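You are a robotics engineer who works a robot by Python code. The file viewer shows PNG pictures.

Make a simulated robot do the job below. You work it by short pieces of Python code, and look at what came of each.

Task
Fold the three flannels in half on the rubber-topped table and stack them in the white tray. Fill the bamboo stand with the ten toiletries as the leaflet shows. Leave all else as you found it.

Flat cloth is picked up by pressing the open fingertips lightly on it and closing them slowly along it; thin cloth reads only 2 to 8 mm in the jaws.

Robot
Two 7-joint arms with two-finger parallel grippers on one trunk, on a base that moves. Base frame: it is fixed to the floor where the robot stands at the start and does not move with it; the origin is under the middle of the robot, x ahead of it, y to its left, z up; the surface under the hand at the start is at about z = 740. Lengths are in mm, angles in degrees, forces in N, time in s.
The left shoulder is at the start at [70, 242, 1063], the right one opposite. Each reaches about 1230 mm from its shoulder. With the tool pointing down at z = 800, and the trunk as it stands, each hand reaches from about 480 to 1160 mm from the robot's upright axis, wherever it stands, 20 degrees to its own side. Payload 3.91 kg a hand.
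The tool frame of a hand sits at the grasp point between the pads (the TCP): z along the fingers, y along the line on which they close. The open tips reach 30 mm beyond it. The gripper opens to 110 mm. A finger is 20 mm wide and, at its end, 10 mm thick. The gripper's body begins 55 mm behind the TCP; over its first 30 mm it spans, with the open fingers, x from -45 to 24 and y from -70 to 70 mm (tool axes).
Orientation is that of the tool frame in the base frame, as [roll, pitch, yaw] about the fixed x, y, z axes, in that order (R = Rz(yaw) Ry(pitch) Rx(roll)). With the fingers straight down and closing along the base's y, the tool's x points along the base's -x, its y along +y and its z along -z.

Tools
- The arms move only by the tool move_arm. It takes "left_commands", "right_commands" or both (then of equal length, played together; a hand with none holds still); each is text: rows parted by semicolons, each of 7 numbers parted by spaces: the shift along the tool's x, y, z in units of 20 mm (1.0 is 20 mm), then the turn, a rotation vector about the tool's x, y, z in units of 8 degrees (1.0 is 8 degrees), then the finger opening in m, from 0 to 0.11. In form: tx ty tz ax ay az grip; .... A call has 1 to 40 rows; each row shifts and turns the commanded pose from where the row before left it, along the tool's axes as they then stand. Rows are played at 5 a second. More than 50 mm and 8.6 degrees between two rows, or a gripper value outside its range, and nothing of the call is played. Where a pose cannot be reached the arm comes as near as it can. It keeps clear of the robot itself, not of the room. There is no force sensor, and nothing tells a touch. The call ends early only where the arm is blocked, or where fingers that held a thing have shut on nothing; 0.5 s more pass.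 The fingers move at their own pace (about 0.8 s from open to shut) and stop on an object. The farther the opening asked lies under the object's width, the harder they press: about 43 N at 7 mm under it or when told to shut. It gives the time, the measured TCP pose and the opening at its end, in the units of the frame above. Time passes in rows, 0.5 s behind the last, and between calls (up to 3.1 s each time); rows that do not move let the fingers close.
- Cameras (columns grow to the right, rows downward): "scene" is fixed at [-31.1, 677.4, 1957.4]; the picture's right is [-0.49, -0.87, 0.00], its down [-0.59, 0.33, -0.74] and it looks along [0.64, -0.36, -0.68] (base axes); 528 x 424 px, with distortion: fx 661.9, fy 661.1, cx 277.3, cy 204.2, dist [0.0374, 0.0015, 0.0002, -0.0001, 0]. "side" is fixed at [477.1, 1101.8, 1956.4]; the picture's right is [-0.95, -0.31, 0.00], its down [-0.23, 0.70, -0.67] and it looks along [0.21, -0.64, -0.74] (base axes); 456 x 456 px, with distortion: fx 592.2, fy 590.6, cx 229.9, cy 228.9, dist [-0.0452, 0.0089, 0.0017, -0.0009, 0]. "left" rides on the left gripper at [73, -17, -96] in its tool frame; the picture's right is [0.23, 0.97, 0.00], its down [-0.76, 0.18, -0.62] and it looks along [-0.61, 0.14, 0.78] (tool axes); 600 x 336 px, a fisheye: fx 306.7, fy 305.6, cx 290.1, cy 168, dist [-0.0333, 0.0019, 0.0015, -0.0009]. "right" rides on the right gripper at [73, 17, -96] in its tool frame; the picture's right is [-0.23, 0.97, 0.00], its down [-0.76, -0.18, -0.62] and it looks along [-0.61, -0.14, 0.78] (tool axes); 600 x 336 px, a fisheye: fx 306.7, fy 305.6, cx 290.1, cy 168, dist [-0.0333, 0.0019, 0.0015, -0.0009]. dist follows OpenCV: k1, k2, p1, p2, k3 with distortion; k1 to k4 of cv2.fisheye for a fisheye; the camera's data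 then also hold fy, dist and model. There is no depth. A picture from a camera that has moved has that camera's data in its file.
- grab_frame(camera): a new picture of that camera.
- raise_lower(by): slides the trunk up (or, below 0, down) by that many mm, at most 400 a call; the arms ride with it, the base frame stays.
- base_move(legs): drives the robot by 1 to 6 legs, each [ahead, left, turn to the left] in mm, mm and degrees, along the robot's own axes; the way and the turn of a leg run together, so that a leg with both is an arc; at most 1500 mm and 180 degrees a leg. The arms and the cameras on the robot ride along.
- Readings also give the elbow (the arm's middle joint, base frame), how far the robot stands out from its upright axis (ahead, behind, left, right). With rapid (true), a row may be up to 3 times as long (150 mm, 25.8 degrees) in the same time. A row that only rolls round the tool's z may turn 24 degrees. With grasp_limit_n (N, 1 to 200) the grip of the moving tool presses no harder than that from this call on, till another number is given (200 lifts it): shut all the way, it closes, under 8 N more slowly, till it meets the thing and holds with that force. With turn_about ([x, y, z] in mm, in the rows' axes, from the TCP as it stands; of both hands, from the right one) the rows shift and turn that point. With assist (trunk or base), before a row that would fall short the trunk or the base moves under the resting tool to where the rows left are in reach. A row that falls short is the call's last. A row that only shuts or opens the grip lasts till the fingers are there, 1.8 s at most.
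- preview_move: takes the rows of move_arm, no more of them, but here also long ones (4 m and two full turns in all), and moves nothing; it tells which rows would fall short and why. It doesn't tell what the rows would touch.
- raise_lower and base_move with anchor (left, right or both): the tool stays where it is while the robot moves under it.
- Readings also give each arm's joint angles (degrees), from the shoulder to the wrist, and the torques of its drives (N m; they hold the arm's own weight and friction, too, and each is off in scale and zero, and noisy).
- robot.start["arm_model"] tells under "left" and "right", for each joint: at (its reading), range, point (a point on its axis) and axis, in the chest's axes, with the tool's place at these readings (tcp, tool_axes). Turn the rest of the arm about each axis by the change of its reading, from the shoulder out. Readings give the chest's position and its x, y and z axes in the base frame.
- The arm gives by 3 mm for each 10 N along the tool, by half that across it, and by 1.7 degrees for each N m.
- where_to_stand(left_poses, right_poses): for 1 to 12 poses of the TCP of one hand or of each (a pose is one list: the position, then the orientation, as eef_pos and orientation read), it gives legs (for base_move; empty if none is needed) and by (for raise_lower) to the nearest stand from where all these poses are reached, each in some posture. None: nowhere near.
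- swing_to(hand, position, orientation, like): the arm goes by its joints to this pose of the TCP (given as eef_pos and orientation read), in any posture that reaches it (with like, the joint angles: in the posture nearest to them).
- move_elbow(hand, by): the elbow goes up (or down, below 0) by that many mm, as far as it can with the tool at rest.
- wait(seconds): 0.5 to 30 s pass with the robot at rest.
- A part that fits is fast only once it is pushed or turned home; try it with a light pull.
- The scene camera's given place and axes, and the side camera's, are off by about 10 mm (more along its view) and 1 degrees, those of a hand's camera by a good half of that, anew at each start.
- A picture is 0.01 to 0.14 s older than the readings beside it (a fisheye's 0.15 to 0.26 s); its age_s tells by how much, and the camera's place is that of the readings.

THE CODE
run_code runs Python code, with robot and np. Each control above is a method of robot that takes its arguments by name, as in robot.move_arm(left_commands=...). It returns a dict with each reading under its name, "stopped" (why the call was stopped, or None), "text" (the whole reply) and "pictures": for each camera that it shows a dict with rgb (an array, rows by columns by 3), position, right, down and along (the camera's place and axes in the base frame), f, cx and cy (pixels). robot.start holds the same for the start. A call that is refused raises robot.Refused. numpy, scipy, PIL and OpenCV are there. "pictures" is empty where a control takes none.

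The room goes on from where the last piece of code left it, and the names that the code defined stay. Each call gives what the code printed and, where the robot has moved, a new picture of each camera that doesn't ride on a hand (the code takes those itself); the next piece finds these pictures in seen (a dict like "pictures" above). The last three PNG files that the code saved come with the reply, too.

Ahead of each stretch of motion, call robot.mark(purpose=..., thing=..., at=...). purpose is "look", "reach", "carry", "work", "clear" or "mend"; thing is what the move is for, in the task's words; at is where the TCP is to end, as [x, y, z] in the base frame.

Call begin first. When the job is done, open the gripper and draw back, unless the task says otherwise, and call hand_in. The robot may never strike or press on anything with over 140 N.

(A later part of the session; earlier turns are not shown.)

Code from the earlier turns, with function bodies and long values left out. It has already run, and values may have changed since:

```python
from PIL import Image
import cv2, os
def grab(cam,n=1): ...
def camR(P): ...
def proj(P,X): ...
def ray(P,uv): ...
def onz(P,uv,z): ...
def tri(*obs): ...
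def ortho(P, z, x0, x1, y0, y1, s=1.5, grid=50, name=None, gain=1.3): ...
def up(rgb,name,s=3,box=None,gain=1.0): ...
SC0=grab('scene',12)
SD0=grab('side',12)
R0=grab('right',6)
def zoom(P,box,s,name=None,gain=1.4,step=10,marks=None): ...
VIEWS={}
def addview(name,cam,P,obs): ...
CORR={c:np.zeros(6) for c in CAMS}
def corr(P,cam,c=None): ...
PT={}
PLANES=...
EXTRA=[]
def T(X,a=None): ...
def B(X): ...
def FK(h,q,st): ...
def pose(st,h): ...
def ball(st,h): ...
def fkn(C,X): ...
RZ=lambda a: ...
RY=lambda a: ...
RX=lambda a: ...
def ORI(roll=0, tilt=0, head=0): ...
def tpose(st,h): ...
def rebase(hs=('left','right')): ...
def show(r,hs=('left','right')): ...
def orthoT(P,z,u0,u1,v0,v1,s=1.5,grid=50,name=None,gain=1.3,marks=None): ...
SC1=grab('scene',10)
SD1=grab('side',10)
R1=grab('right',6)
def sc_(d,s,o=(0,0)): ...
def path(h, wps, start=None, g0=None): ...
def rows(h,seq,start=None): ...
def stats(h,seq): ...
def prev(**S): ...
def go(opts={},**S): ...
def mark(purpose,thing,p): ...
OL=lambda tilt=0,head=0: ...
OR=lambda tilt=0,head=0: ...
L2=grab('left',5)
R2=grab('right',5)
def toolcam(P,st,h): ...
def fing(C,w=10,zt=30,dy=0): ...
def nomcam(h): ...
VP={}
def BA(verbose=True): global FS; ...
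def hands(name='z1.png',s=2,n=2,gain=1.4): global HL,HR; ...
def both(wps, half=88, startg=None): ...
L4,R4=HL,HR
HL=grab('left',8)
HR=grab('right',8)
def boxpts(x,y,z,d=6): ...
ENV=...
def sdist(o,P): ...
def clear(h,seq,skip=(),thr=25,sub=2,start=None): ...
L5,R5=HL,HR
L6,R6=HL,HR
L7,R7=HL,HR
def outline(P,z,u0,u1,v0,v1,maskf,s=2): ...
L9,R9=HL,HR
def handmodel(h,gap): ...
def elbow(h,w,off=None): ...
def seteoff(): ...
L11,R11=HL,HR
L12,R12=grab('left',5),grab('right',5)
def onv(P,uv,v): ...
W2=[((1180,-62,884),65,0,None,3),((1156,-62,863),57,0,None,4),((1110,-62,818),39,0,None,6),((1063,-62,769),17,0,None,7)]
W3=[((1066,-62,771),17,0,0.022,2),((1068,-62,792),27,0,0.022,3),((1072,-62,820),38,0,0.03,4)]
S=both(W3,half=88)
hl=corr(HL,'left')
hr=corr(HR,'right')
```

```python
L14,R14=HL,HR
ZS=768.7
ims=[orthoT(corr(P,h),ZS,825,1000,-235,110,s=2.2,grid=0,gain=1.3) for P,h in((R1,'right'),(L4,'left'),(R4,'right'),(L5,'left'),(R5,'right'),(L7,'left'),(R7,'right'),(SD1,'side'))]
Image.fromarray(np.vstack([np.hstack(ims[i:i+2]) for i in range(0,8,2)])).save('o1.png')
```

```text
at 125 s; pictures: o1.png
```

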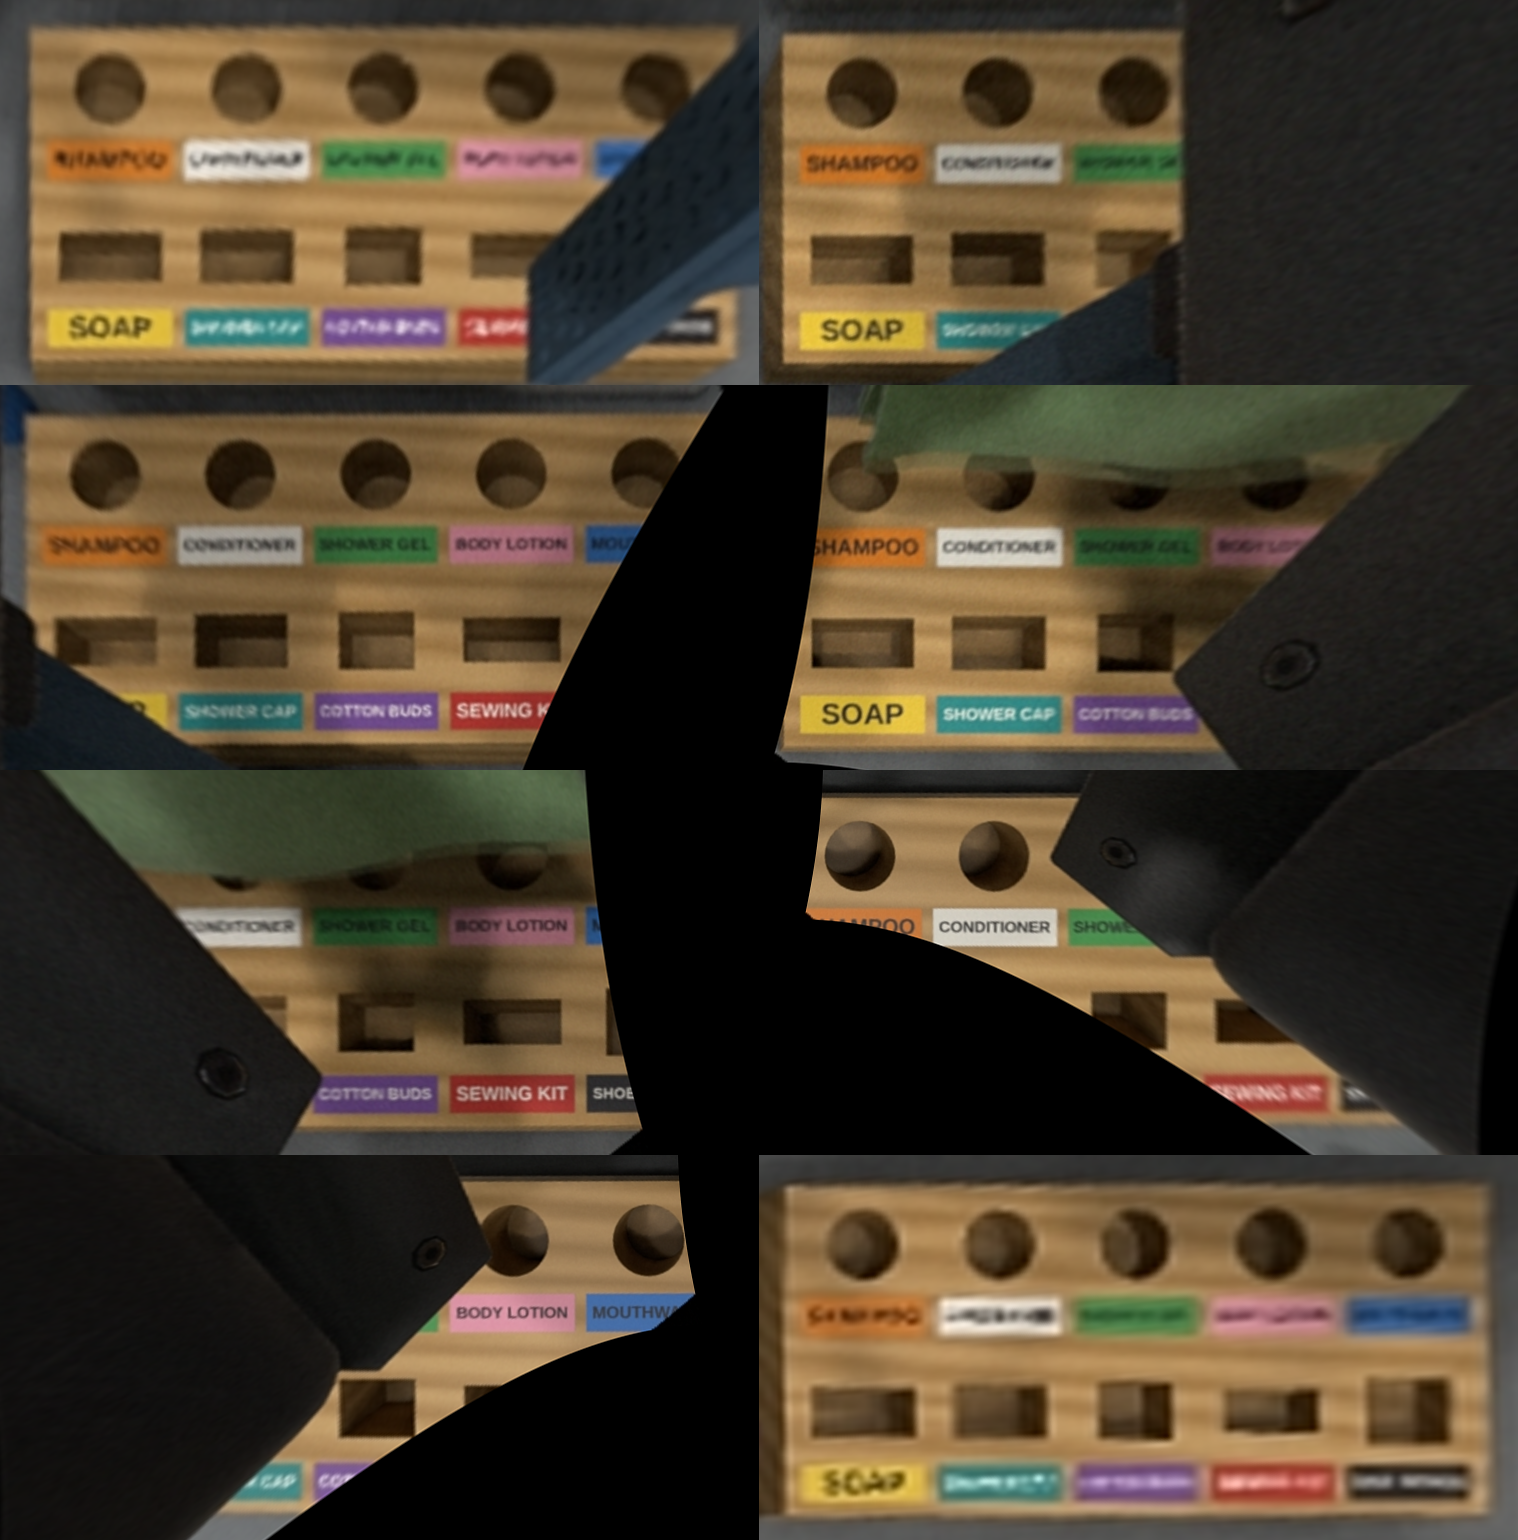

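```python
from scipy.ndimage import map_coordinates,gaussian_filter
PS={1:(22,46),2:(24,42),3:(26,34),4:(20,44),5:(30,38)}
def feat(k):
    i=int(k[-1]);t=k[:-1]
    du={'H':76,'P':0,'La':44.3,'Lb':-32}[t]
    return np.array([du,(3-i)*62.]),('c',16) if t=='H' else ('r',PS[i] if t=='P' else (16.5,56))
def outl(sh,n=40):
    if sh[0]=='c':
        a=np.linspace(0,2*np.pi,2*n,endpoint=False);N=np.c_[np.cos(a),np.sin(a)];return N*sh[1],N
    a,b=sh[1][0]/2,sh[1][1]/2;t=np.linspace(-.85,.85,n//2);o=np.ones_like(t);z=0*t
    return np.vstack([np.c_[a*o,b*t],np.c_[-a*o,b*t],np.c_[a*t,b*o],np.c_[a*t,-b*o]]),np.vstack([np.c_[o,z],np.c_[-o,z],np.c_[z,o],np.c_[z,-o]])
def samp(P,X):
    uv=proj(P,B(X));im=P['rgb']
    return np.stack([map_coordinates(im[...,c],[uv[...,1],uv[...,0]],order=1,mode='nearest') for c in range(3)],-1)
ST=dict(c=np.array([883.3,-61.0]),yaw=0.1,z=768.7)
def stp(k): return ST['c']+RZ(ST['yaw'])[:2,:2]@feat(k)[0]
def fitfeat(P,k,rng=4.0,sh=None,c0=None,z=None):
    c0=stp(k) if c0 is None else c0;O,N=outl(sh or feat(k)[1]);best=c0;z=ST['z'] if z is None else z
    for r_,s in((rng,0.5),(0.6,0.1)):
        g=np.arange(-r_,r_+1e-6,s);D=np.stack(np.meshgrid(g,g),-1).reshape(-1,1,2)+best
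        f=lambda e:np.log(samp(P,np.concatenate([D+O+e*N,np.full((len(D),len(O),1),z)],-1))+8)
        sc_=np.sqrt(np.linalg.norm(f(0.7)-f(-0.7),axis=-1)).mean(1);i=sc_.argmax();best=D[i,0]
    return best,sc_[i]
def addstand(name,cam,P,keys):
    Q=corr(P,cam);obs=VIEWS[name]['obs'] if name in VIEWS else {};out=[]
    for k in keys.split():
        c,s=fitfeat(Q,k);obs[k]=tuple(proj(Q,B(np.r_[c,ST['z']])));out.append('%s %s'%(k,np.round(c-stp(k),1)))
    if name not in VIEWS: addview(name,cam,P,obs)
    print(name,' '.join(out))
allk=' '.join(t+str(i) for t in('H','P','La','Lb') for i in range(1,6))
addstand('r1','right',R1,'H1 H2 H3 H4 La1 La2 La3 La4 P1 P2 P3 Lb1 Lb2 Lb3')
addstand('l4','left',L4,'H1 H2 H3 La1 La2 P1 P2 Lb1')
addstand('r4','right',R4,'H1 H2 H3 H4 La1 La2 La3 La4 P2 P3 P4 Lb2 Lb3')
addstand('l5','left',L5,'La2 La3 P1 P2 P3 Lb1 Lb2')
addstand('r5','right',R5,'La3 La4 P3 P4 Lb3 Lb4')
addstand('l7','left',L7,'H1 H2 La2');addstand('r7','right',R7,'H5 La4')
addstand('l6','left',L6,'H1 H2');addstand('r6','right',R6,'H5 La4')
addstand('l14','left',L14,'H1 H2');addstand('r14','right',R14,'H4 H5')
addstand('l2','left',L2,'H1 H2 P1 Lb1 La1');addstand('r2','right',R2,'P3 H2 Lb3')
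addstand('sd0','side',SD0,allk);addstand('sc0','scene',SC0,allk)
```

```text
r1 H1 [ 0.3 -2.9] H2 [ 0.2 -2.9] H3 [ 0.5 -2.7] H4 [ 0.8 -2.9] La1 [-4.  -2.4] La2 [-0.4 -3.1] La3 [-0.1 -3.5] La4 [ 0.2 -3.2] P1 [ 0.1 -3. ] P2 [ 0.4 -2.9] P3 [ 0.4 -3. ] Lb1 [-3.1 -3. ] Lb2 [ 0.  -3.1] Lb3 [ 0.  -3.2]
l4 H1 [-1.4  0.5] H2 [-1.4  0.6] H3 [-0.8  0.8] La1 [-1.5  0.2] La2 [-1.7  0.2] P1 [-1.1  0.5] P2 [-0.9  0.6] Lb1 [-1.5  0.4]
r4 H1 [ 0. -1.] H2 [ 0.1 -0.3] H3 [0.1 0.1] H4 [0.5 0.6] La1 [ 0.  -4.6] La2 [-0.4 -0.1] La3 [0.  0.2] La4 [0.1 0.8] P2 [ 0.5 -0.5] P3 [ 0.7 -0.1] P4 [0.9 0.6] Lb2 [ 0.4 -0.2] Lb3 [0.5 0.2]
l5 La2 [-1.2 -0.2] La3 [-1.1 -0.6] P1 [-0.3  0.1] P2 [-0.3  0.4] P3 [0. 0.] Lb1 [-1.   0.2] Lb2 [-0.8  0.2]
r5 La3 [1.6 0.6] La4 [1.6 0.5] P3 [2.4 0.1] P4 [2.3 0.3] Lb3 [1.3 0.1] Lb4 [1.6 0.3]
l7 H1 [2.1 1.2] H2 [1.9 2.3] La2 [1.2 1.8]
r7 H5 [1.9 0.2] La4 [0.8 0.2]
l6 H1 [1.6 0.8] H2 [1.5 1.6]
r6 H5 [2.9 0.2] La4 [ 1.8 -0.4]
l14 H1 [1.5 0.6] H2 [1.3 1.3]
r14 H4 [ 1.8 -0.6] H5 [1.9 0.1]
l2 H1 [0.4 0.6] H2 [1. 0.] P1 [-0.2  0.6] Lb1 [-0.5  0.5] La1 [-3.7  0.8]
r2 P3 [1.7 1.4] H2 [1.8 1.7] Lb3 [1.4 1.6]
sd0 H1 [0.7 0.2] H2 [ 0.3 -0.2] H3 [0.3 0.5] H4 [0.4 0.1] H5 [0.6 0.5] P1 [ 0.  -0.3] P2 [ 0.3 -0.2] P3 [0.7 1.2] P4 [0.7 0.4] P5 [0.1 1. ] La1 [-4.6 -4.1] La2 [-0.7 -0.7] La3 [-0.5 -1. ] La4 [-0.6  1.7] La5 [-0.6  0.5] Lb1 [-0.2  0.7] Lb2 [-0.1 -0.9] Lb3 [-0.2 -0.6] Lb4 [-0.2 -1.3] Lb5 [-0.2  0.4]
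sc0 H1 [-0.2  0. ] H2 [-0.1 -0.3] H3 [ 0.  -0.1] H4 [-0.3  0. ] H5 [-0.1  0.7] P1 [ 0.  -0.1] P2 [ 0.2 -0. ] P3 [0.3 0.2] P4 [0.2 0. ] P5 [-0.2  0.3] La1 [-4.3 -3.2] La2 [-0.5 -0.6] La3 [-0.5  4.6] La4 [-0.1  1.2] La5 [-0.4 -0.3] Lb1 [-2.4 -0.2] Lb2 [ 0.  -0.6] Lb3 [ 0.1 -0.8] Lb4 [ 0.1 -0.5] Lb5 [ 0.1 -0.3]
at 125 s; pictures: none, as the robot has not moved
```

```python
for n,v in VIEWS.items():
    v['obs'].pop('La1',None)
    if n in('sd0','sc0'):
        for k in list(v['obs']):
            if k[0]=='L': v['obs'].pop(k)
VIEWS['r1']['obs'].pop('Lb1')
PLANES['stand']=['sBL','sFL','sBR','sFR']+allk.split()
def rigid(C,X,ret=False):
    ks=[k for k in allk.split() if k in X];Q=T(np.array([X[k] for k in ks]))[:,:2];M=np.array([feat(k)[0] for k in ks])
    A=np.zeros((2*len(ks),6));y=(Q-M).ravel()
    A[0::2,0]=1;A[1::2,1]=1;A[0::2,2]=-M[:,1];A[1::2,2]=M[:,0]
    for j,t in enumerate(('H','La','Lb')): A[0::2,3+j]=[k[:-1]==t for k in ks]
    s=np.linalg.lstsq(A,y,rcond=None)[0]
    return s if ret else (y-A@s)/0.15
def ztab(C,X): return [(np.mean([X[k][2] for k in PLANES['cloth'] if k in X])-746)/1.5]
EXTRA[:]=[fkn,rigid]
BA()
s=rigid(None,PT,True);print(s,np.degrees(s[2]),np.mean([PT[k][2] for k in PLANES['stand'] if k in PT]),[round(PT[k][2],1) for k in PLANES['cloth']])
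```

```text
scene [5.88, -1.09, -13.72, -0.07, -0.55, 0.5]
side [0.03, 0.12, 3.43, -0.61, -0.55, 0.2]
left [0.7, 0.42, -4.36, -0.72, -0.06, -0.45]
right [0.75, 5.17, 4.79, -0.14, -0.74, 0.05]
finger [ 9.55 29.36  1.2  -0.  ]
sc0 rms 0.31 worst sFL [-0.59  1.16] 
sd0 rms 0.28 worst bFR [0.57 0.36] 
r0 rms 0.46 worst sFL [-0.67 -0.9 ] [-0.09  0.26  0.19  0.05  0.03  0.02]
l0 rms 0.41 worst gBR [-0.15 -0.62] [ 0.1   0.15 -0.17  0.03  0.01  0.01]
r1 rms 0.44 worst sBL [-0.28 -0.95] [ 1.5  -0.37  0.07 -0.05 -0.13  0.04]
l1 rms 0.38 worst oBL [ 0.49 -0.11] [ 0.3   0.02  0.21  0.01 -0.07 -0.01]
l2 rms 0.51 worst bFR [0.91 0.53] [ 0.    0.42  0.46 -0.02  0.05 -0.01]
r2 rms 0.34 worst Lb3 [ 0.08 -0.56] [-0.2  -0.85  0.04 -0.08  0.01 -0.08]
l4 rms 0.16 worst P1 [0.09 0.18] [ 0.31  0.32 -0.08  0.04 -0.05 -0.02]
r4 rms 0.24 worst H1 [0.   0.36] [ 0.22 -0.09 -0.4   0.    0.01 -0.  ]
l5 rms 0.31 worst La3 [-0.15 -0.5 ] [ 0.25 -0.47  0.43 -0.04 -0.03 -0.05]
r5 rms 0.21 worst P3 [0.19 0.18] [ 0.41  0.07 -0.24 -0.01 -0.06 -0.02]
l7 rms 0.28 worst H2 [0.1  0.41] [-0.2   0.59 -0.3   0.03  0.02  0.03]
r7 rms 0.20 worst La4 [-0.   -0.22] [-0.01 -0.11  0.2  -0.    0.01  0.01]
l6 rms 0.16 worst H2 [0.03 0.18] [ 0.1   0.06 -0.08  0.01 -0.    0.  ]
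r6 rms 0.18 worst H5 [ 0.23 -0.06] [ 0.23  0.06 -0.28 -0.01 -0.02 -0.01]
l14 rms 0.19 worst H1 [-0.12 -0.15] [-0.    0.04 -0.17  0.    0.01  0.01]
r14 rms 0.19 worst H4 [-0.05  0.24] [-0.17  0.2   0.06  0.02  0.01 -0.01]
fing rms 0.65 worst 11 [-0.74  0.63] 
[884.38 -60.91   0.     0.14  -0.86  -0.74] 0.2389763725111875 768.1887254753399 [np.float64(745.7), np.float64(746.5), np.float64(747.5), np.float64(746.1), np.float64(746.5), np.float64(744.7), np.float64(746.4), np.float64(747.9), np.float64(746.7)]
at 125 s; pictures: none, as the robot has not moved
```

```python
ST=dict(c=np.array([884.4,-60.9]),yaw=0.24,z=768.2)
ZT=742.5
def cv_(P,cam,name=None): return corr(P,cam,CORR[cam]+VP.get(name,0))
PIC={'r0':(R0,'right'),'r1':(R1,'right'),'l2':(L2,'left'),'r2':(R2,'right'),'l4':(L4,'left'),'l9':(L9,'left'),'r9':(R9,'right'),'l12':(L12,'left'),'r12':(R12,'right'),'r11':(R11,'right'),'l11':(L11,'left'),'sc':(SC1,'scene'),'sd':(SD1,'side'),'sc0':(SC0,'scene'),'sd0':(SD0,'side')}
def V(n): return cv_(*PIC[n],n)
def edges_box(b):
    u,v,yaw,a,w,h=b[:6];z0=b[6] if len(b)>6 else ZT
    c=np.array([[-1,-1],[1,-1],[1,1],[-1,1]])*[a/2,w/2]@RZ(yaw)[:2,:2].T+[u,v]
    return np.c_[c,np.full(4,z0)],np.c_[c,np.full(4,z0+h)]
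def vis_box(P,b,n=12):
    lo,hi=edges_box(b);o=T(P['position']);E=[]
    fv=[np.dot(o[:2]-(lo[i,:2]+lo[(i+1)%4,:2])/2,(lo[i,:2]+lo[(i+1)%4,:2])/2-lo[:,:2].mean(0))>0 for i in range(4)]
    t=np.linspace(.1,.9,n)[:,None]
    for i in range(4):
        j=(i+1)%4
        E.append(hi[i]+t*(hi[j]-hi[i]))
        if fv[i]: E.append(lo[i]+t*(lo[j]-lo[i]))
        if fv[i] or fv[i-1]: E.append(lo[i]+t*(hi[i]-lo[i]))
    return E
def vis_bot(P,b,n=14):
    u,v,r,hb,rc,h=b[:6];z0=b[6] if len(b)>6 else ZT;o=T(P['position']);a0=np.arctan2(o[1]-v,o[0]-u);d=np.hypot(o[1]-v,o[0]-u);E=[]
    def arc(r,z,a,b_,n): t=np.linspace(a,b_,n);return np.c_[u+r*np.cos(t),v+r*np.sin(t),np.full(n,z)]
    E.append(arc(rc,z0+h,0,2*np.pi,2*n))
    if d>r*1.1:
        da=np.arccos(r/d);E.append(arc(r,z0,a0-da,a0+da,n))
        for s in(-1,1):
            E.append(np.c_[np.full(n,u+r*np.cos(a0+s*da)),np.full(n,v+r*np.sin(a0+s*da)),np.linspace(z0+3,z0+hb-3,n)])
            dc=np.arccos(rc/d);E.append(np.c_[np.full(4,u+rc*np.cos(a0+s*dc)),np.full(4,v+rc*np.sin(a0+s*dc)),np.linspace(z0+h-7,z0+h-1,4)])
    return E
IT={'green':[617.6,-212.7,14,60,9,80],'orange':[636,-129,14,60,9,80],'blue':[1016,131,14,60,9,80],'white':[1099,143,14,60,9,80],'pink':[1135,308,14,60,9,80],
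    'yellow':[727,-139,80,19,43,44],'teal':[743,-204,95,21,39,54],'purple':[860,148,-10,31,23,60],'red':[1103,220,-12,17,41,46],'black':[1164,216,-10,27,35,50]}
BOT=('green','orange','blue','white','pink')
def vis(P,k,b=None): return (vis_bot if k in BOT else vis_box)(P,IT[k] if b is None else b)
def crop(P,k,size=380,draw=True,gain=1.7,b=None,label=''):
    E=[proj(P,B(e)) for e in vis(P,k,b)];A=np.vstack(E);c=(A.min(0)+A.max(0))/2;hw=(A.max(0)-A.min(0)).max()*0.7+3;s=size/(2*hw)
    x0,y0=c-hw;g=np.arange(size)/s;X,Y=np.meshgrid(x0+g,y0+g)
    im=np.clip(cv2.remap(np.asarray(P['rgb'],np.float32),X.astype(np.float32),Y.astype(np.float32),cv2.INTER_CUBIC)*gain,0,255).astype(np.uint8).copy()
    if draw:
        for p in A: cv2.circle(im,(int(round((p[0]-x0)*s)),int(round((p[1]-y0)*s))),1,(0,255,255) if k!='teal' else (255,255,0),-1)
    cv2.putText(im,k+' '+label,(3,14),0,0.5,(255,255,255),1)
    return im
USE={'green':'r0 r1 sc0 sd0','orange':'r0 sc0 sd0','blue':'l4 r12 sc sd','white':'l4 r12 sc','pink':'l9 r9 l12 r12 sc sd',
     'yellow':'r0 r1 sc0 sd0','teal':'r0 r1 sc0 sd0','purple':'r1 l2 l4 sd sc','red':'l12 r12 r11 sd sc','black':'l12 r12 r11 sd sc'}
def sheet(ks,name,size=300,draw=True,gain=1.7):
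    rows_=[]
    for k in ks:
        ims=[crop(V(n),k,size,draw,gain=gain*(1.8 if k=='black' else 1),label=n) for n in USE[k].split()[:5]];ims+=[np.zeros_like(ims[0])]*(5-len(ims));rows_.append(np.hstack(ims))
    Image.fromarray(np.vstack(rows_)).save(name)
sheet(BOT,'z1.png');sheet(('yellow','teal','purple','red','black'),'z2.png')
```

```text
at 125 s; pictures: z1.png, z2.png
```

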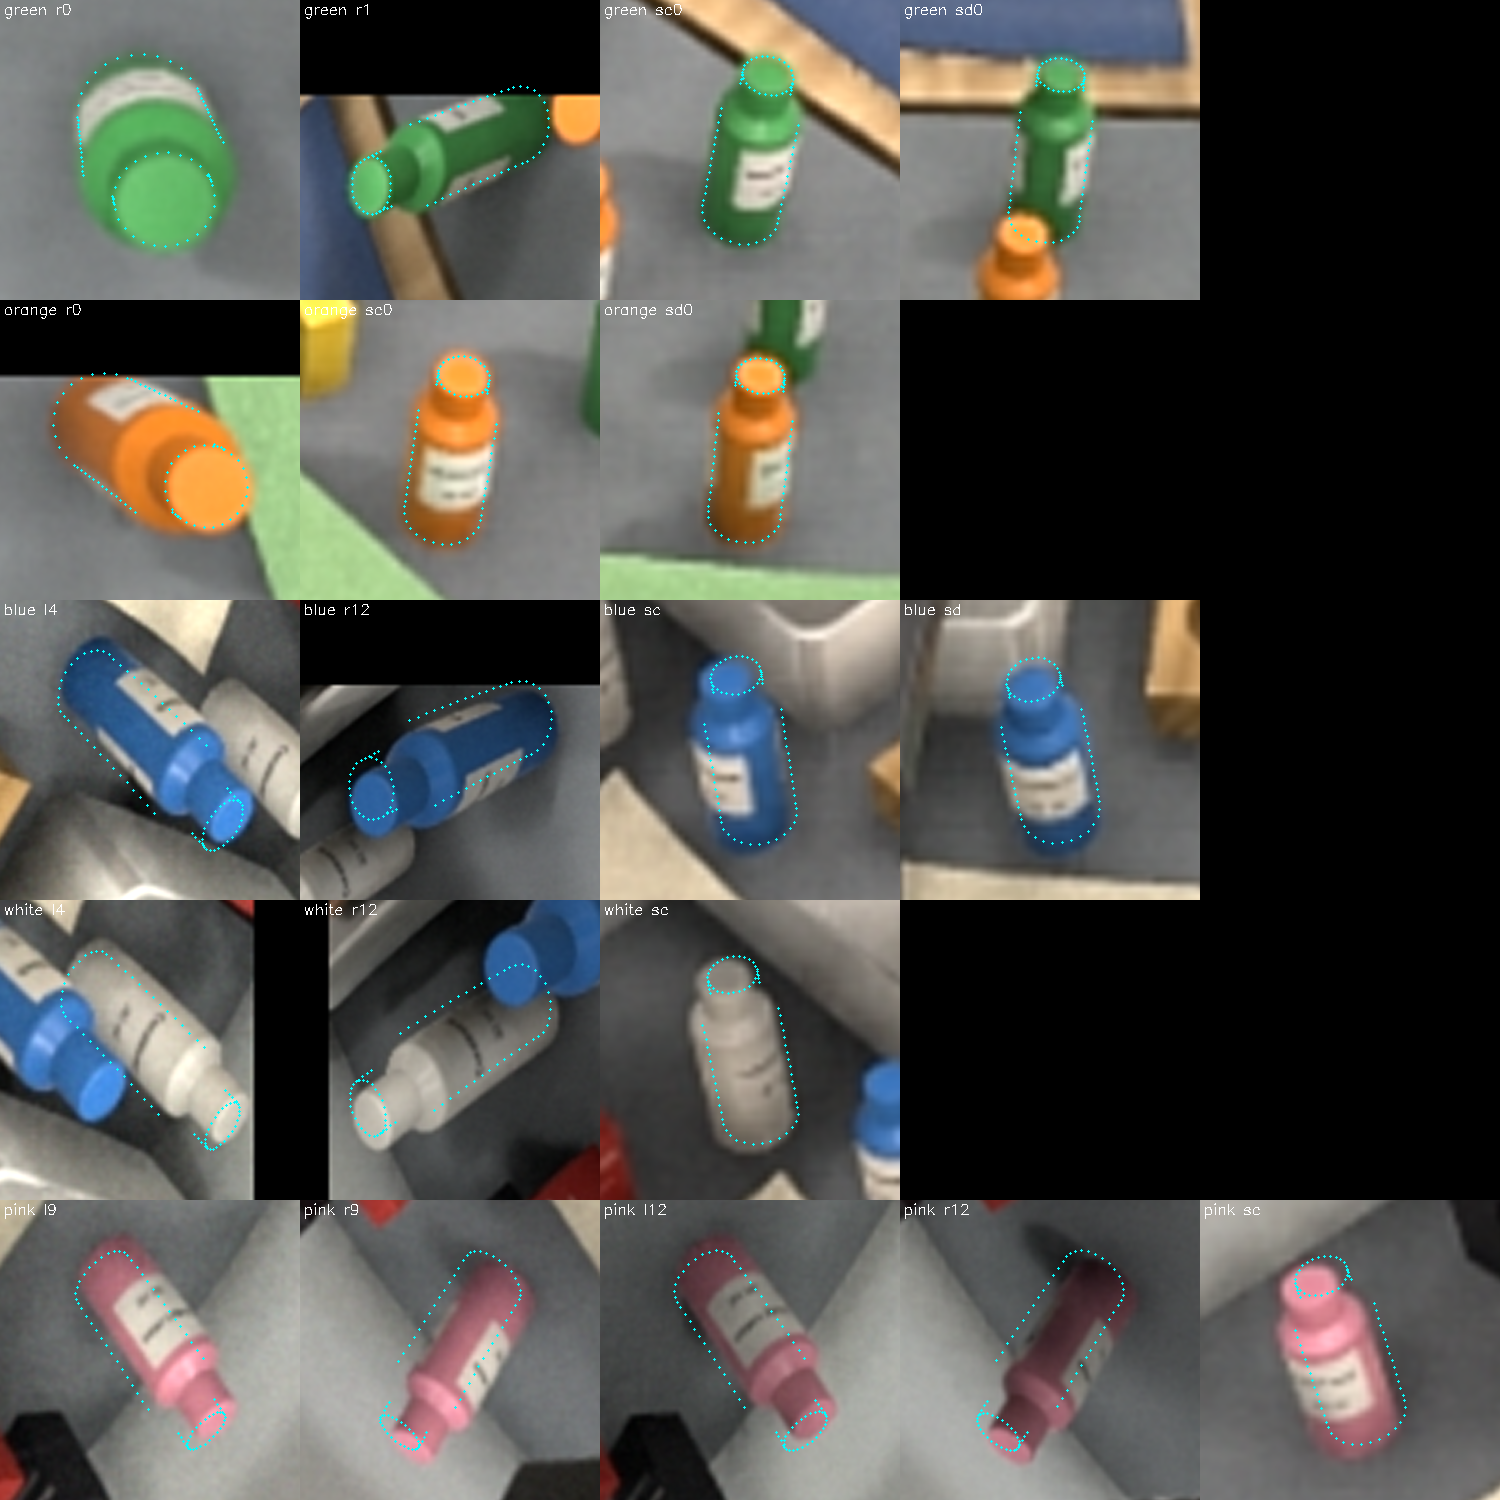

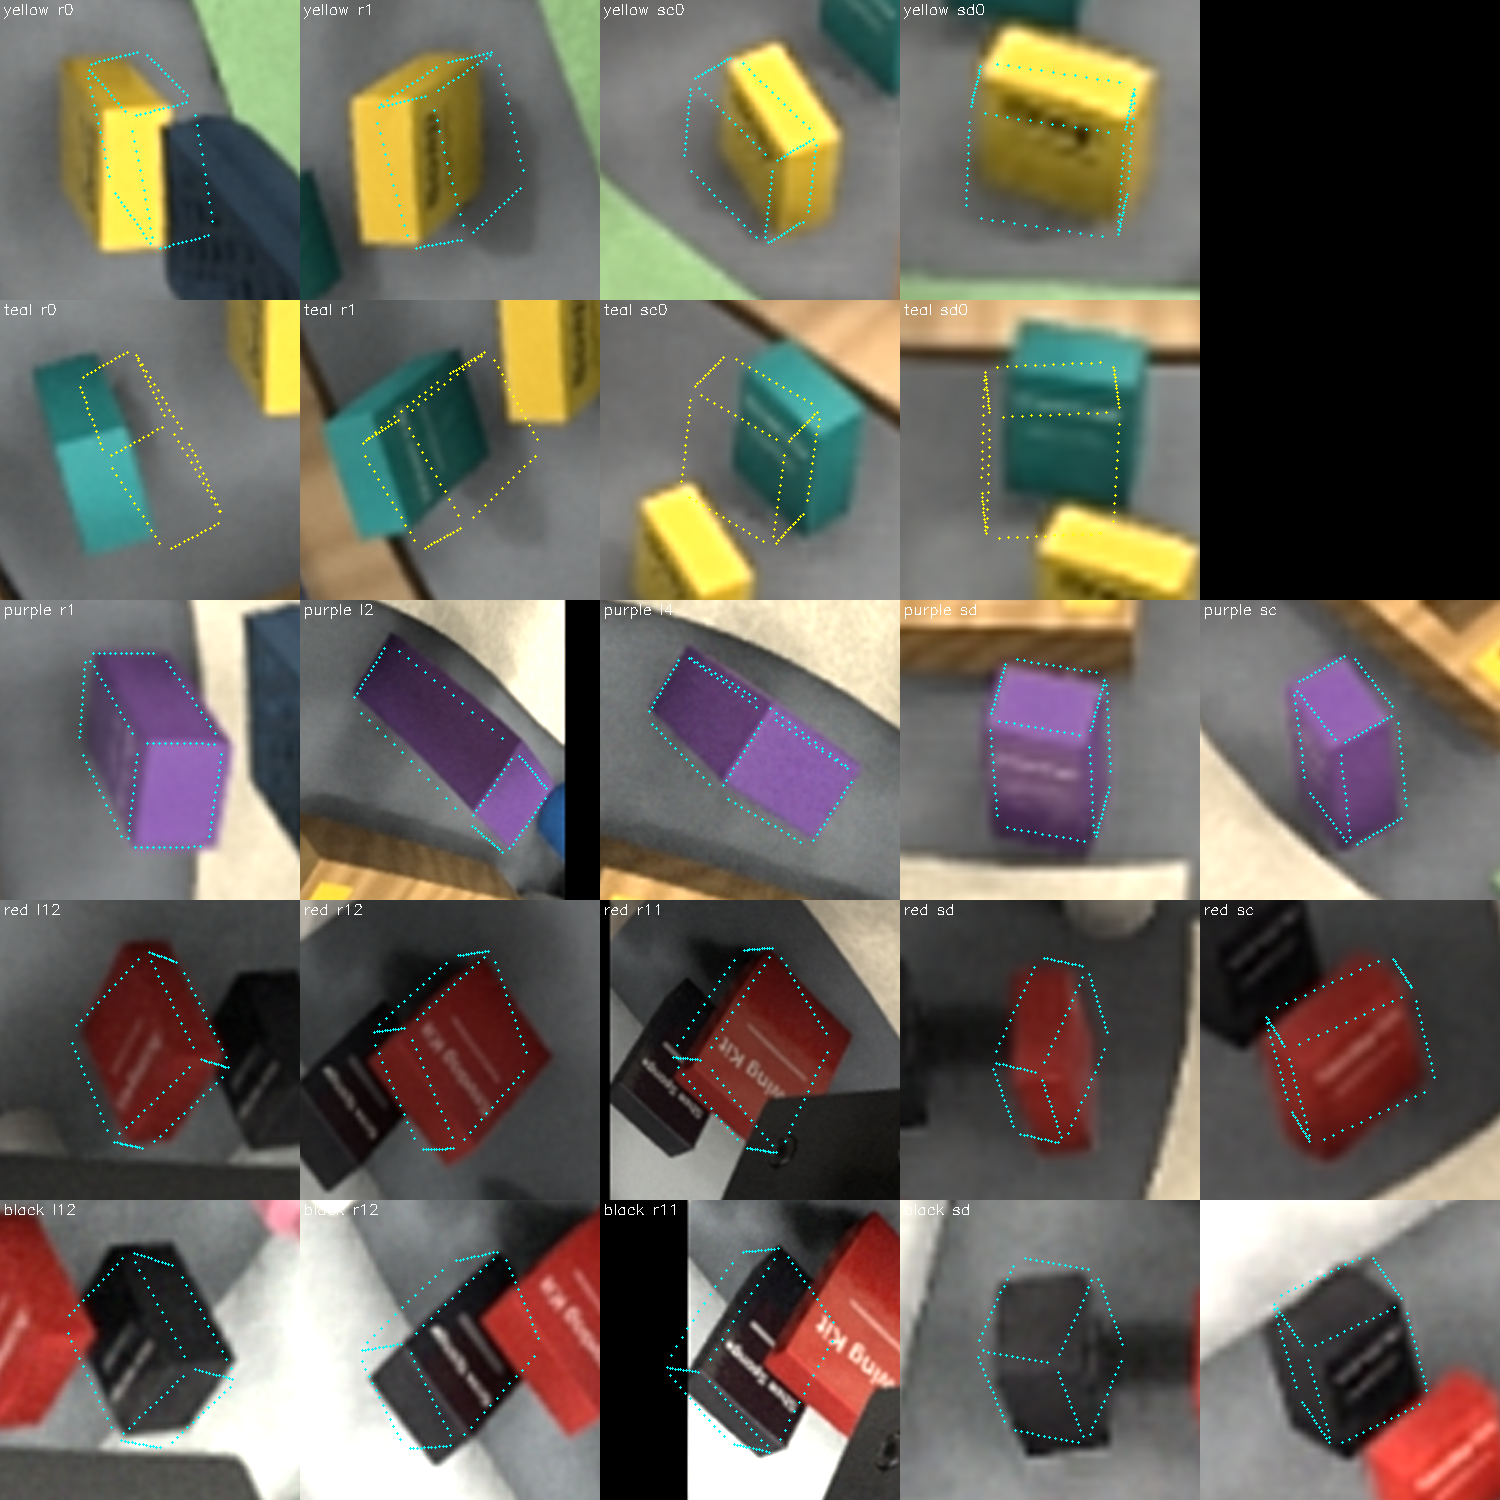

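```python
from scipy.optimize import minimize
def prep(P,sig):
    im=np.log(np.asarray(P['rgb'],np.float32)+10);im=cv2.GaussianBlur(im,(0,0),sig)
    # add weight to hue differences
    m=im.mean(-1,keepdims=True);im=np.concatenate([m,1.5*(im-m)],-1)
    return np.gradient(im,axis=1),np.gradient(im,axis=0)
def escore(P,G,E):
    s=0;n=0;H_,W_=G[0].shape[:2]
    L=[len(e) for e in E];U=proj(P,B(np.vstack(E)));Tn=np.vstack([np.gradient(u,axis=0) for u in np.split(U,np.cumsum(L)[:-1])]);Tn/=np.linalg.norm(Tn,axis=1)[:,None]+1e-9
    mx,my=U[:,0].astype(np.float32)[None],U[:,1].astype(np.float32)[None]
    x0=np.clip(np.floor(U[:,0]).astype(int),0,W_-2);y0=np.clip(np.floor(U[:,1]).astype(int),0,H_-2);fx=np.clip(U[:,0]-x0,0,1)[:,None];fy=np.clip(U[:,1]-y0,0,1)[:,None]
    bi=lambda g:g[y0,x0]*(1-fx)*(1-fy)+g[y0,x0+1]*fx*(1-fy)+g[y0+1,x0]*(1-fx)*fy+g[y0+1,x0+1]*fx*fy
    d=np.linalg.norm(bi(G[0])*Tn[:,1:2]-bi(G[1])*Tn[:,0:1],axis=1);ok=(U[:,0]>1)&(U[:,0]<W_-2)&(U[:,1]>1)&(U[:,1]<H_-2)
    return np.mean(np.sqrt(d+1e-4)*ok)
def cem(f,x0,sd,it=14,n=60,seed=0):
    rg=np.random.default_rng(seed);x=np.array(x0,float);sd=np.array(sd,float)
    for i in range(it):
        X=x+sd*rg.standard_normal((n,len(x)));X[0]=x;y=np.array([f(q) for q in X]);e=X[np.argsort(-y)[:n//6]];x=e.mean(0);sd=0.6*e.std(0)+0.35*sd
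    return x,f(x)
def fititem(k,Ps,x0,sd,sigs=(1.5,0.7),it=14):
    x=np.array(x0,float);sd=np.array(sd,float)
    for j,sg in enumerate(sigs):
        Gs=[prep(P,sg) for P in Ps]
        x,s=cem(lambda b:sum(escore(P,G,vis(P,k,b)) for P,G in zip(Ps,Gs)),x,sd*(1 if j==0 else 0.35),it=it)
    return x,s/len(Ps)
IT.update(blue=[1015,135,14.5,60,9.5,80],white=[1098,148,14.5,60,9.5,80],pink=[1132,314,14.5,60,9.5,80],yellow=[724,-150,73,19,43,44],teal=[737,-220,87,21,39,54],purple=[860,151,80,23,31,60],red=[1103,226,5,17,41,46],black=[1164,222,5,27,35,50])
for k in IT:
    Ps=[V(n) for n in USE[k].split()]
    x,s=fititem(k,Ps,IT[k],[2,2,.6,0,.5,1.5] if k in BOT else [3,3,5,1,1,3]);IT[k]=list(x);print(k,x,round(s,3))
sheet(BOT,'z1.png');sheet(('yellow','teal','purple','red','black'),'z2.png')
```

```text
green [ 617.97 -212.65   14.46   60.      9.07   80.95] 0.399
orange [ 636.17 -128.04   14.02   60.      9.56   81.53] 0.518
blue [1016.71  135.25   15.05   60.      9.69   80.91] 0.479
white [1098.6   146.93   15.19   60.      9.64   80.9 ] 0.412
pink [1133.28  314.14   15.08   60.      9.36   80.69] 0.376
yellow [ 722.84 -150.15   68.8    19.92   43.43   43.13] 0.51
teal [ 735.08 -220.53   80.05   21.22   39.04   53.07] 0.502
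purple [860.65 150.79  78.46  23.46  32.28  59.74] 0.378
red [1101.52  223.41    9.47   18.97   41.62   46.62] 0.48
black [1161.68  220.37    9.45   27.91   35.17   48.5 ] 0.442
at 125 s; pictures: z1.png, z2.png
```

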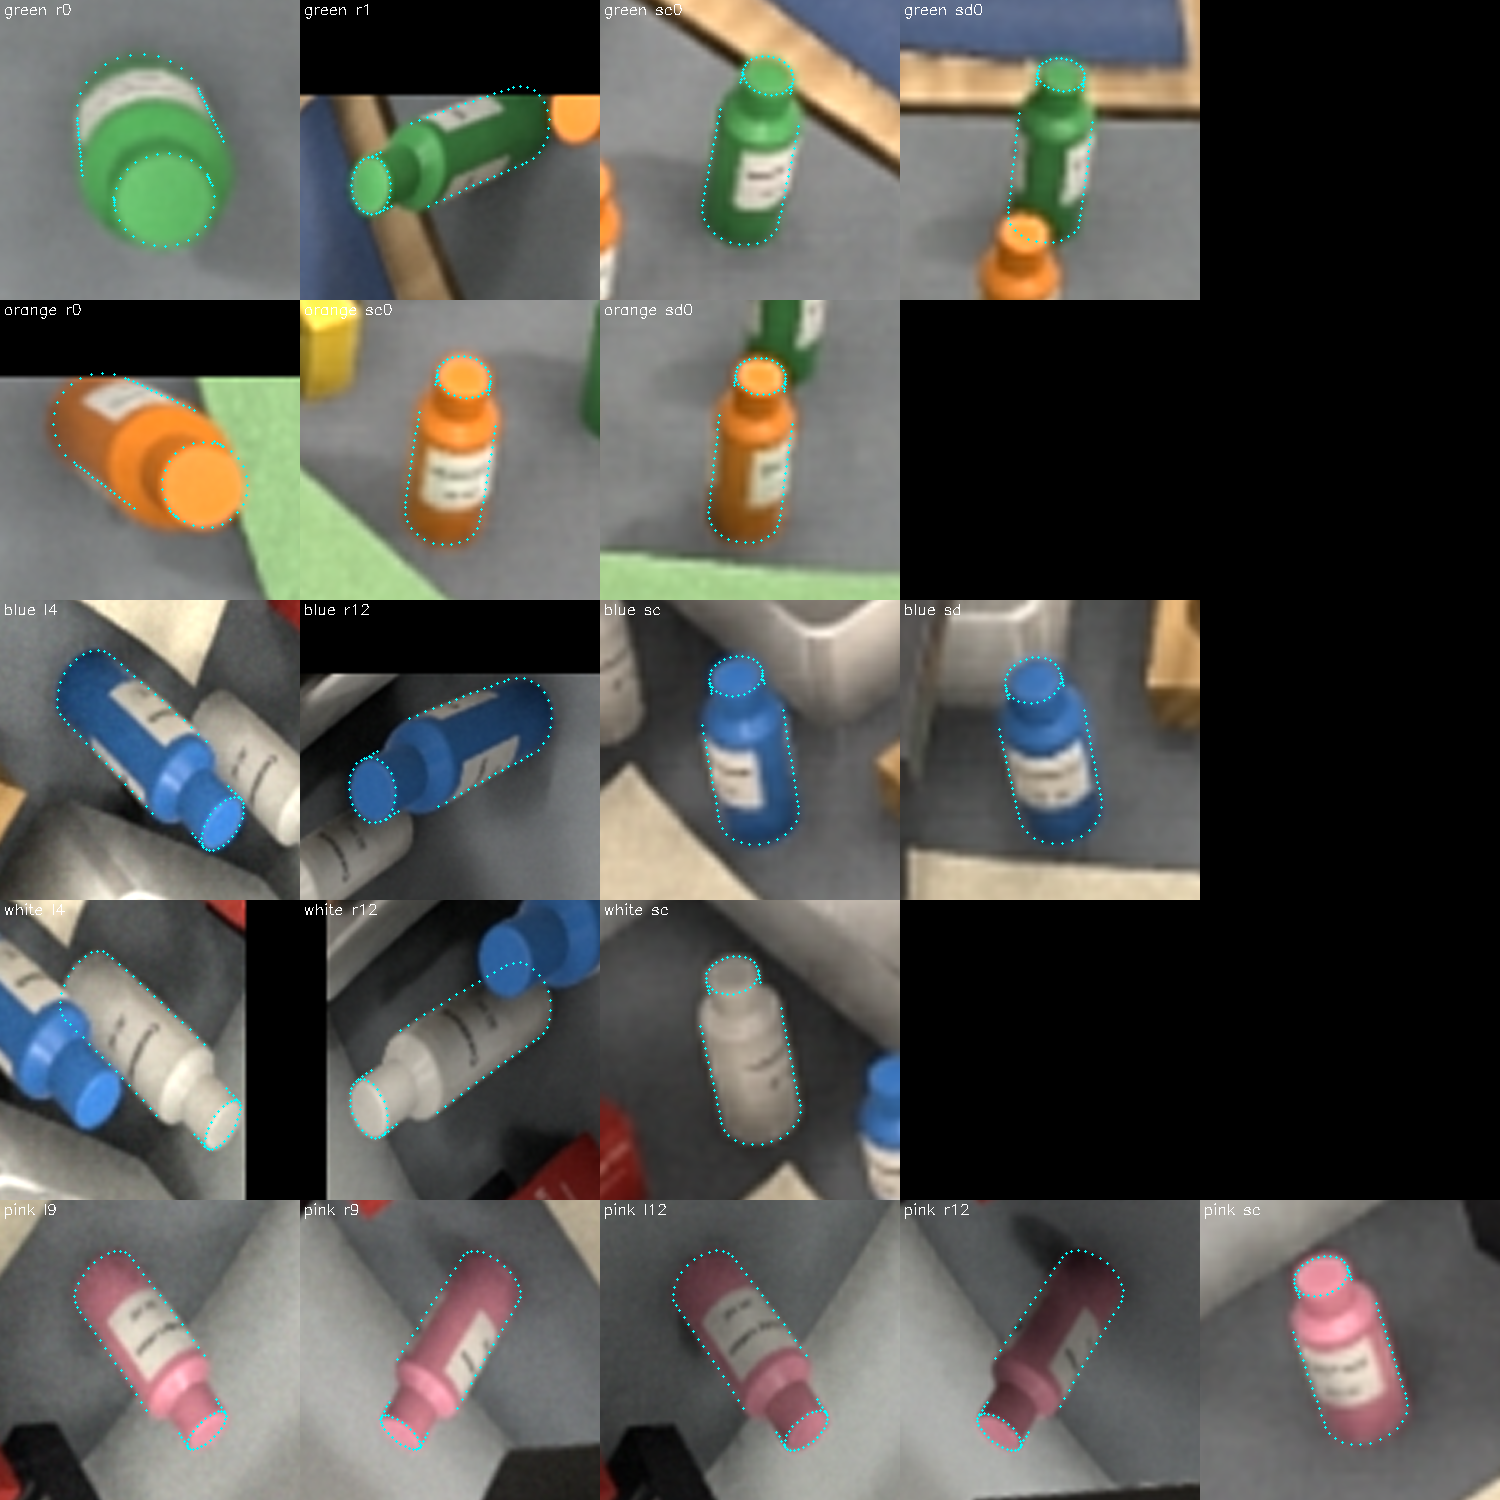

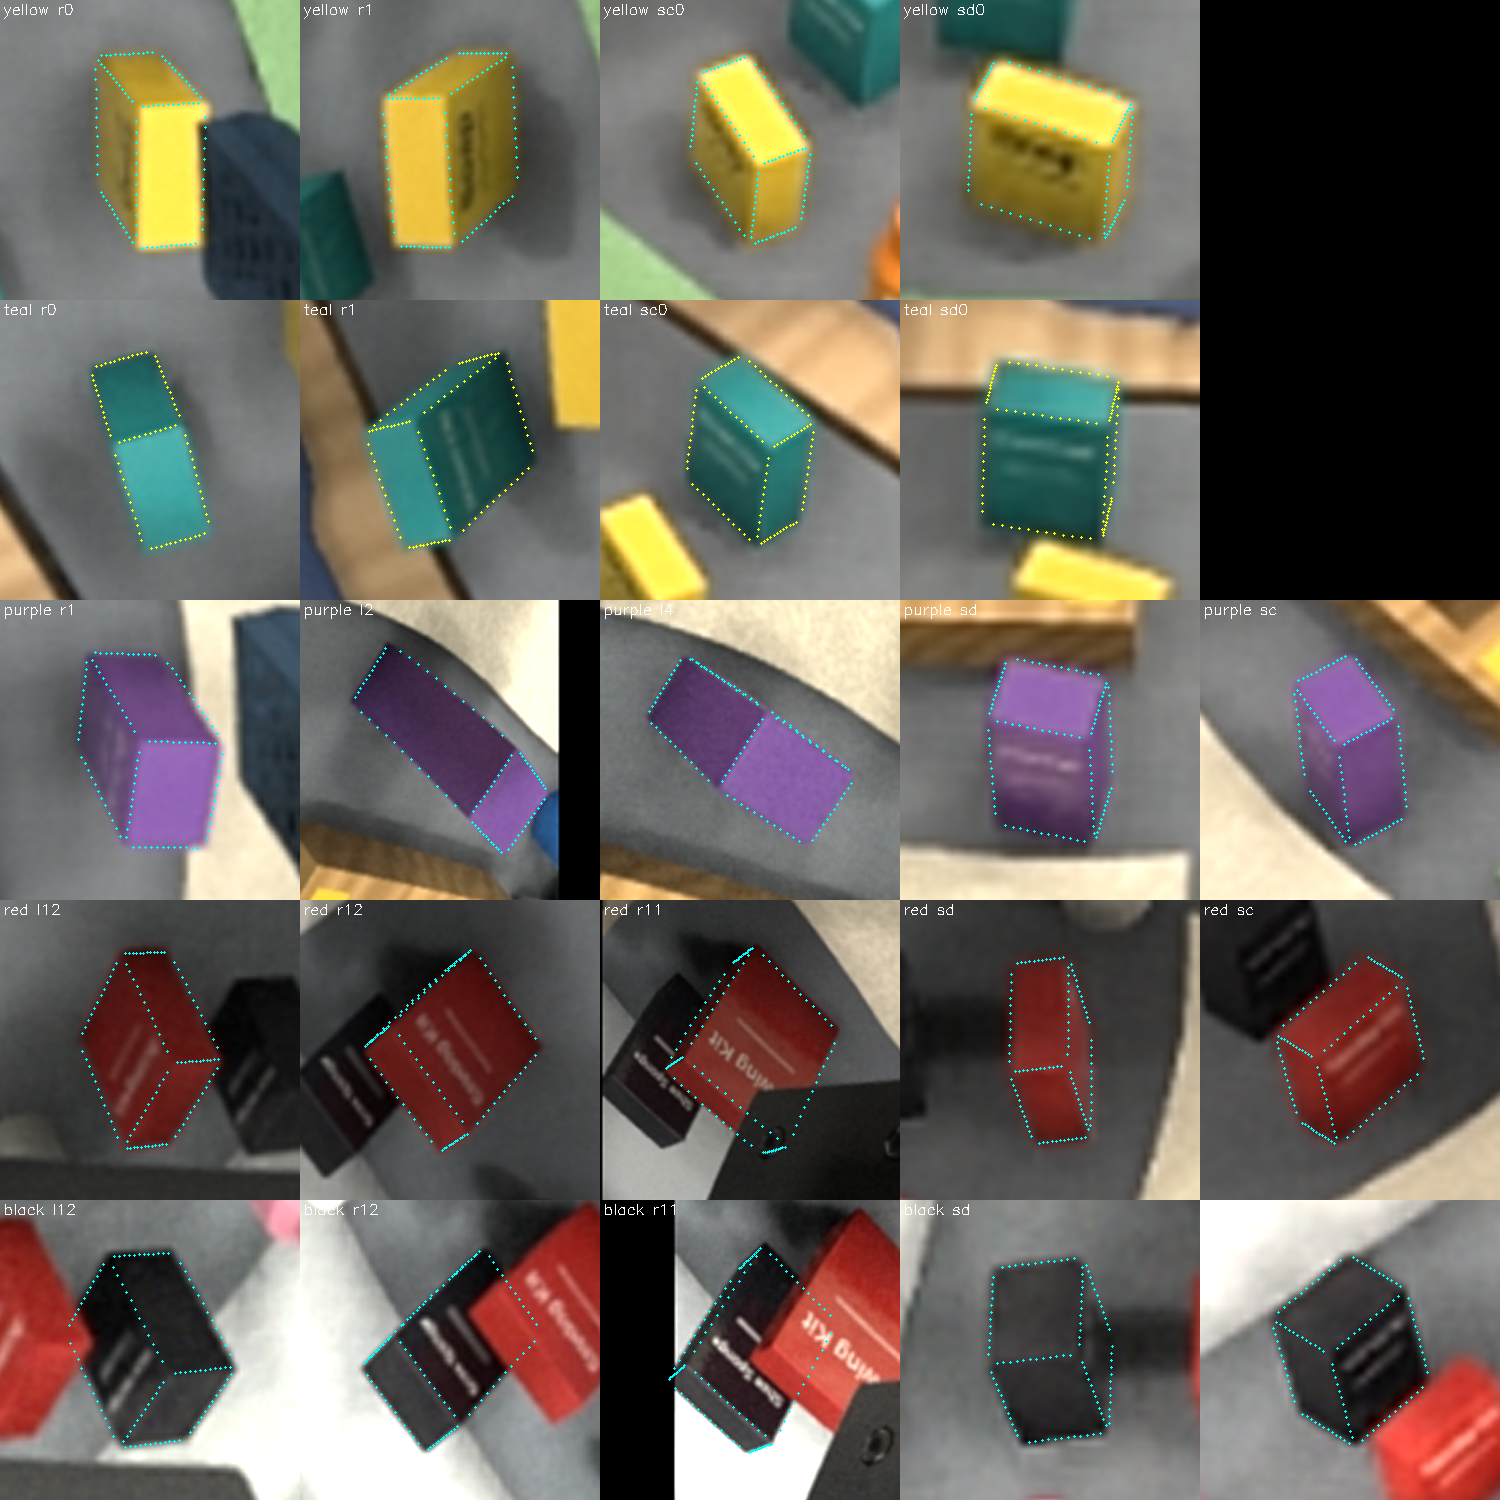

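```python
ZT=743.3
for k in IT:
    if k in BOT: IT[k][2:]=[15,60,9.5,80]
IT['yellow'][3:]=[20,44,42];IT['teal'][3:]=[22,40,52];IT['purple'][3:]=[24,32,58.5];IT['red'][3:]=[18,42,46];IT['black'][3:]=[28,36,48]
def setenv(k,z0=None):
    b=IT[k];z0=(b[6] if len(b)>6 else ZT)
    ENV.pop(k+'cap',None)
    if k in BOT: ENV[k]=('cyl',tuple(b[:2]),15,z0+65);ENV[k+'cap']=('cyl',tuple(b[:2]),10,z0+81)
    else: ENV[k]=('obox',np.array(b[:2]),b[2],(b[3],b[4]),z0+b[5])
for k in IT: setenv(k)
ENV['stand']=('box',(836,988),(-222,99),(742,768.3))
ims=[]
for n,P,h,k in(('l6',L6,'left','H1'),('r6',R6,'right','H5'),('r5',R5,'right','P4'),('l5',L5,'left','P2')):
    Q=cv_(P,h,n);O,_=outl(feat(k)[1],30);mk=[proj(Q,B(np.c_[O+stp(k),np.full(len(O),z)])) for z in(768.2,753.2,748.2)]
    c=np.vstack(mk).mean(0);s=6;im=zoom(P,(c[0]-55,c[1]-55,c[0]+55,c[1]+55),s,step=0,gain=2.2)
    for m,col in zip(mk,((0,255,255),(255,0,255),(0,255,0))):
        for p in m: cv2.circle(im,tuple(np.round((p-c+55)*s).astype(int).tolist()),1,col,-1)
    ims.append(im[:655,:655])
Image.fromarray(np.vstack([np.hstack(ims[:2]),np.hstack(ims[2:])])).save('z1.png')
```

```text
at 125 s; pictures: z1.png
```

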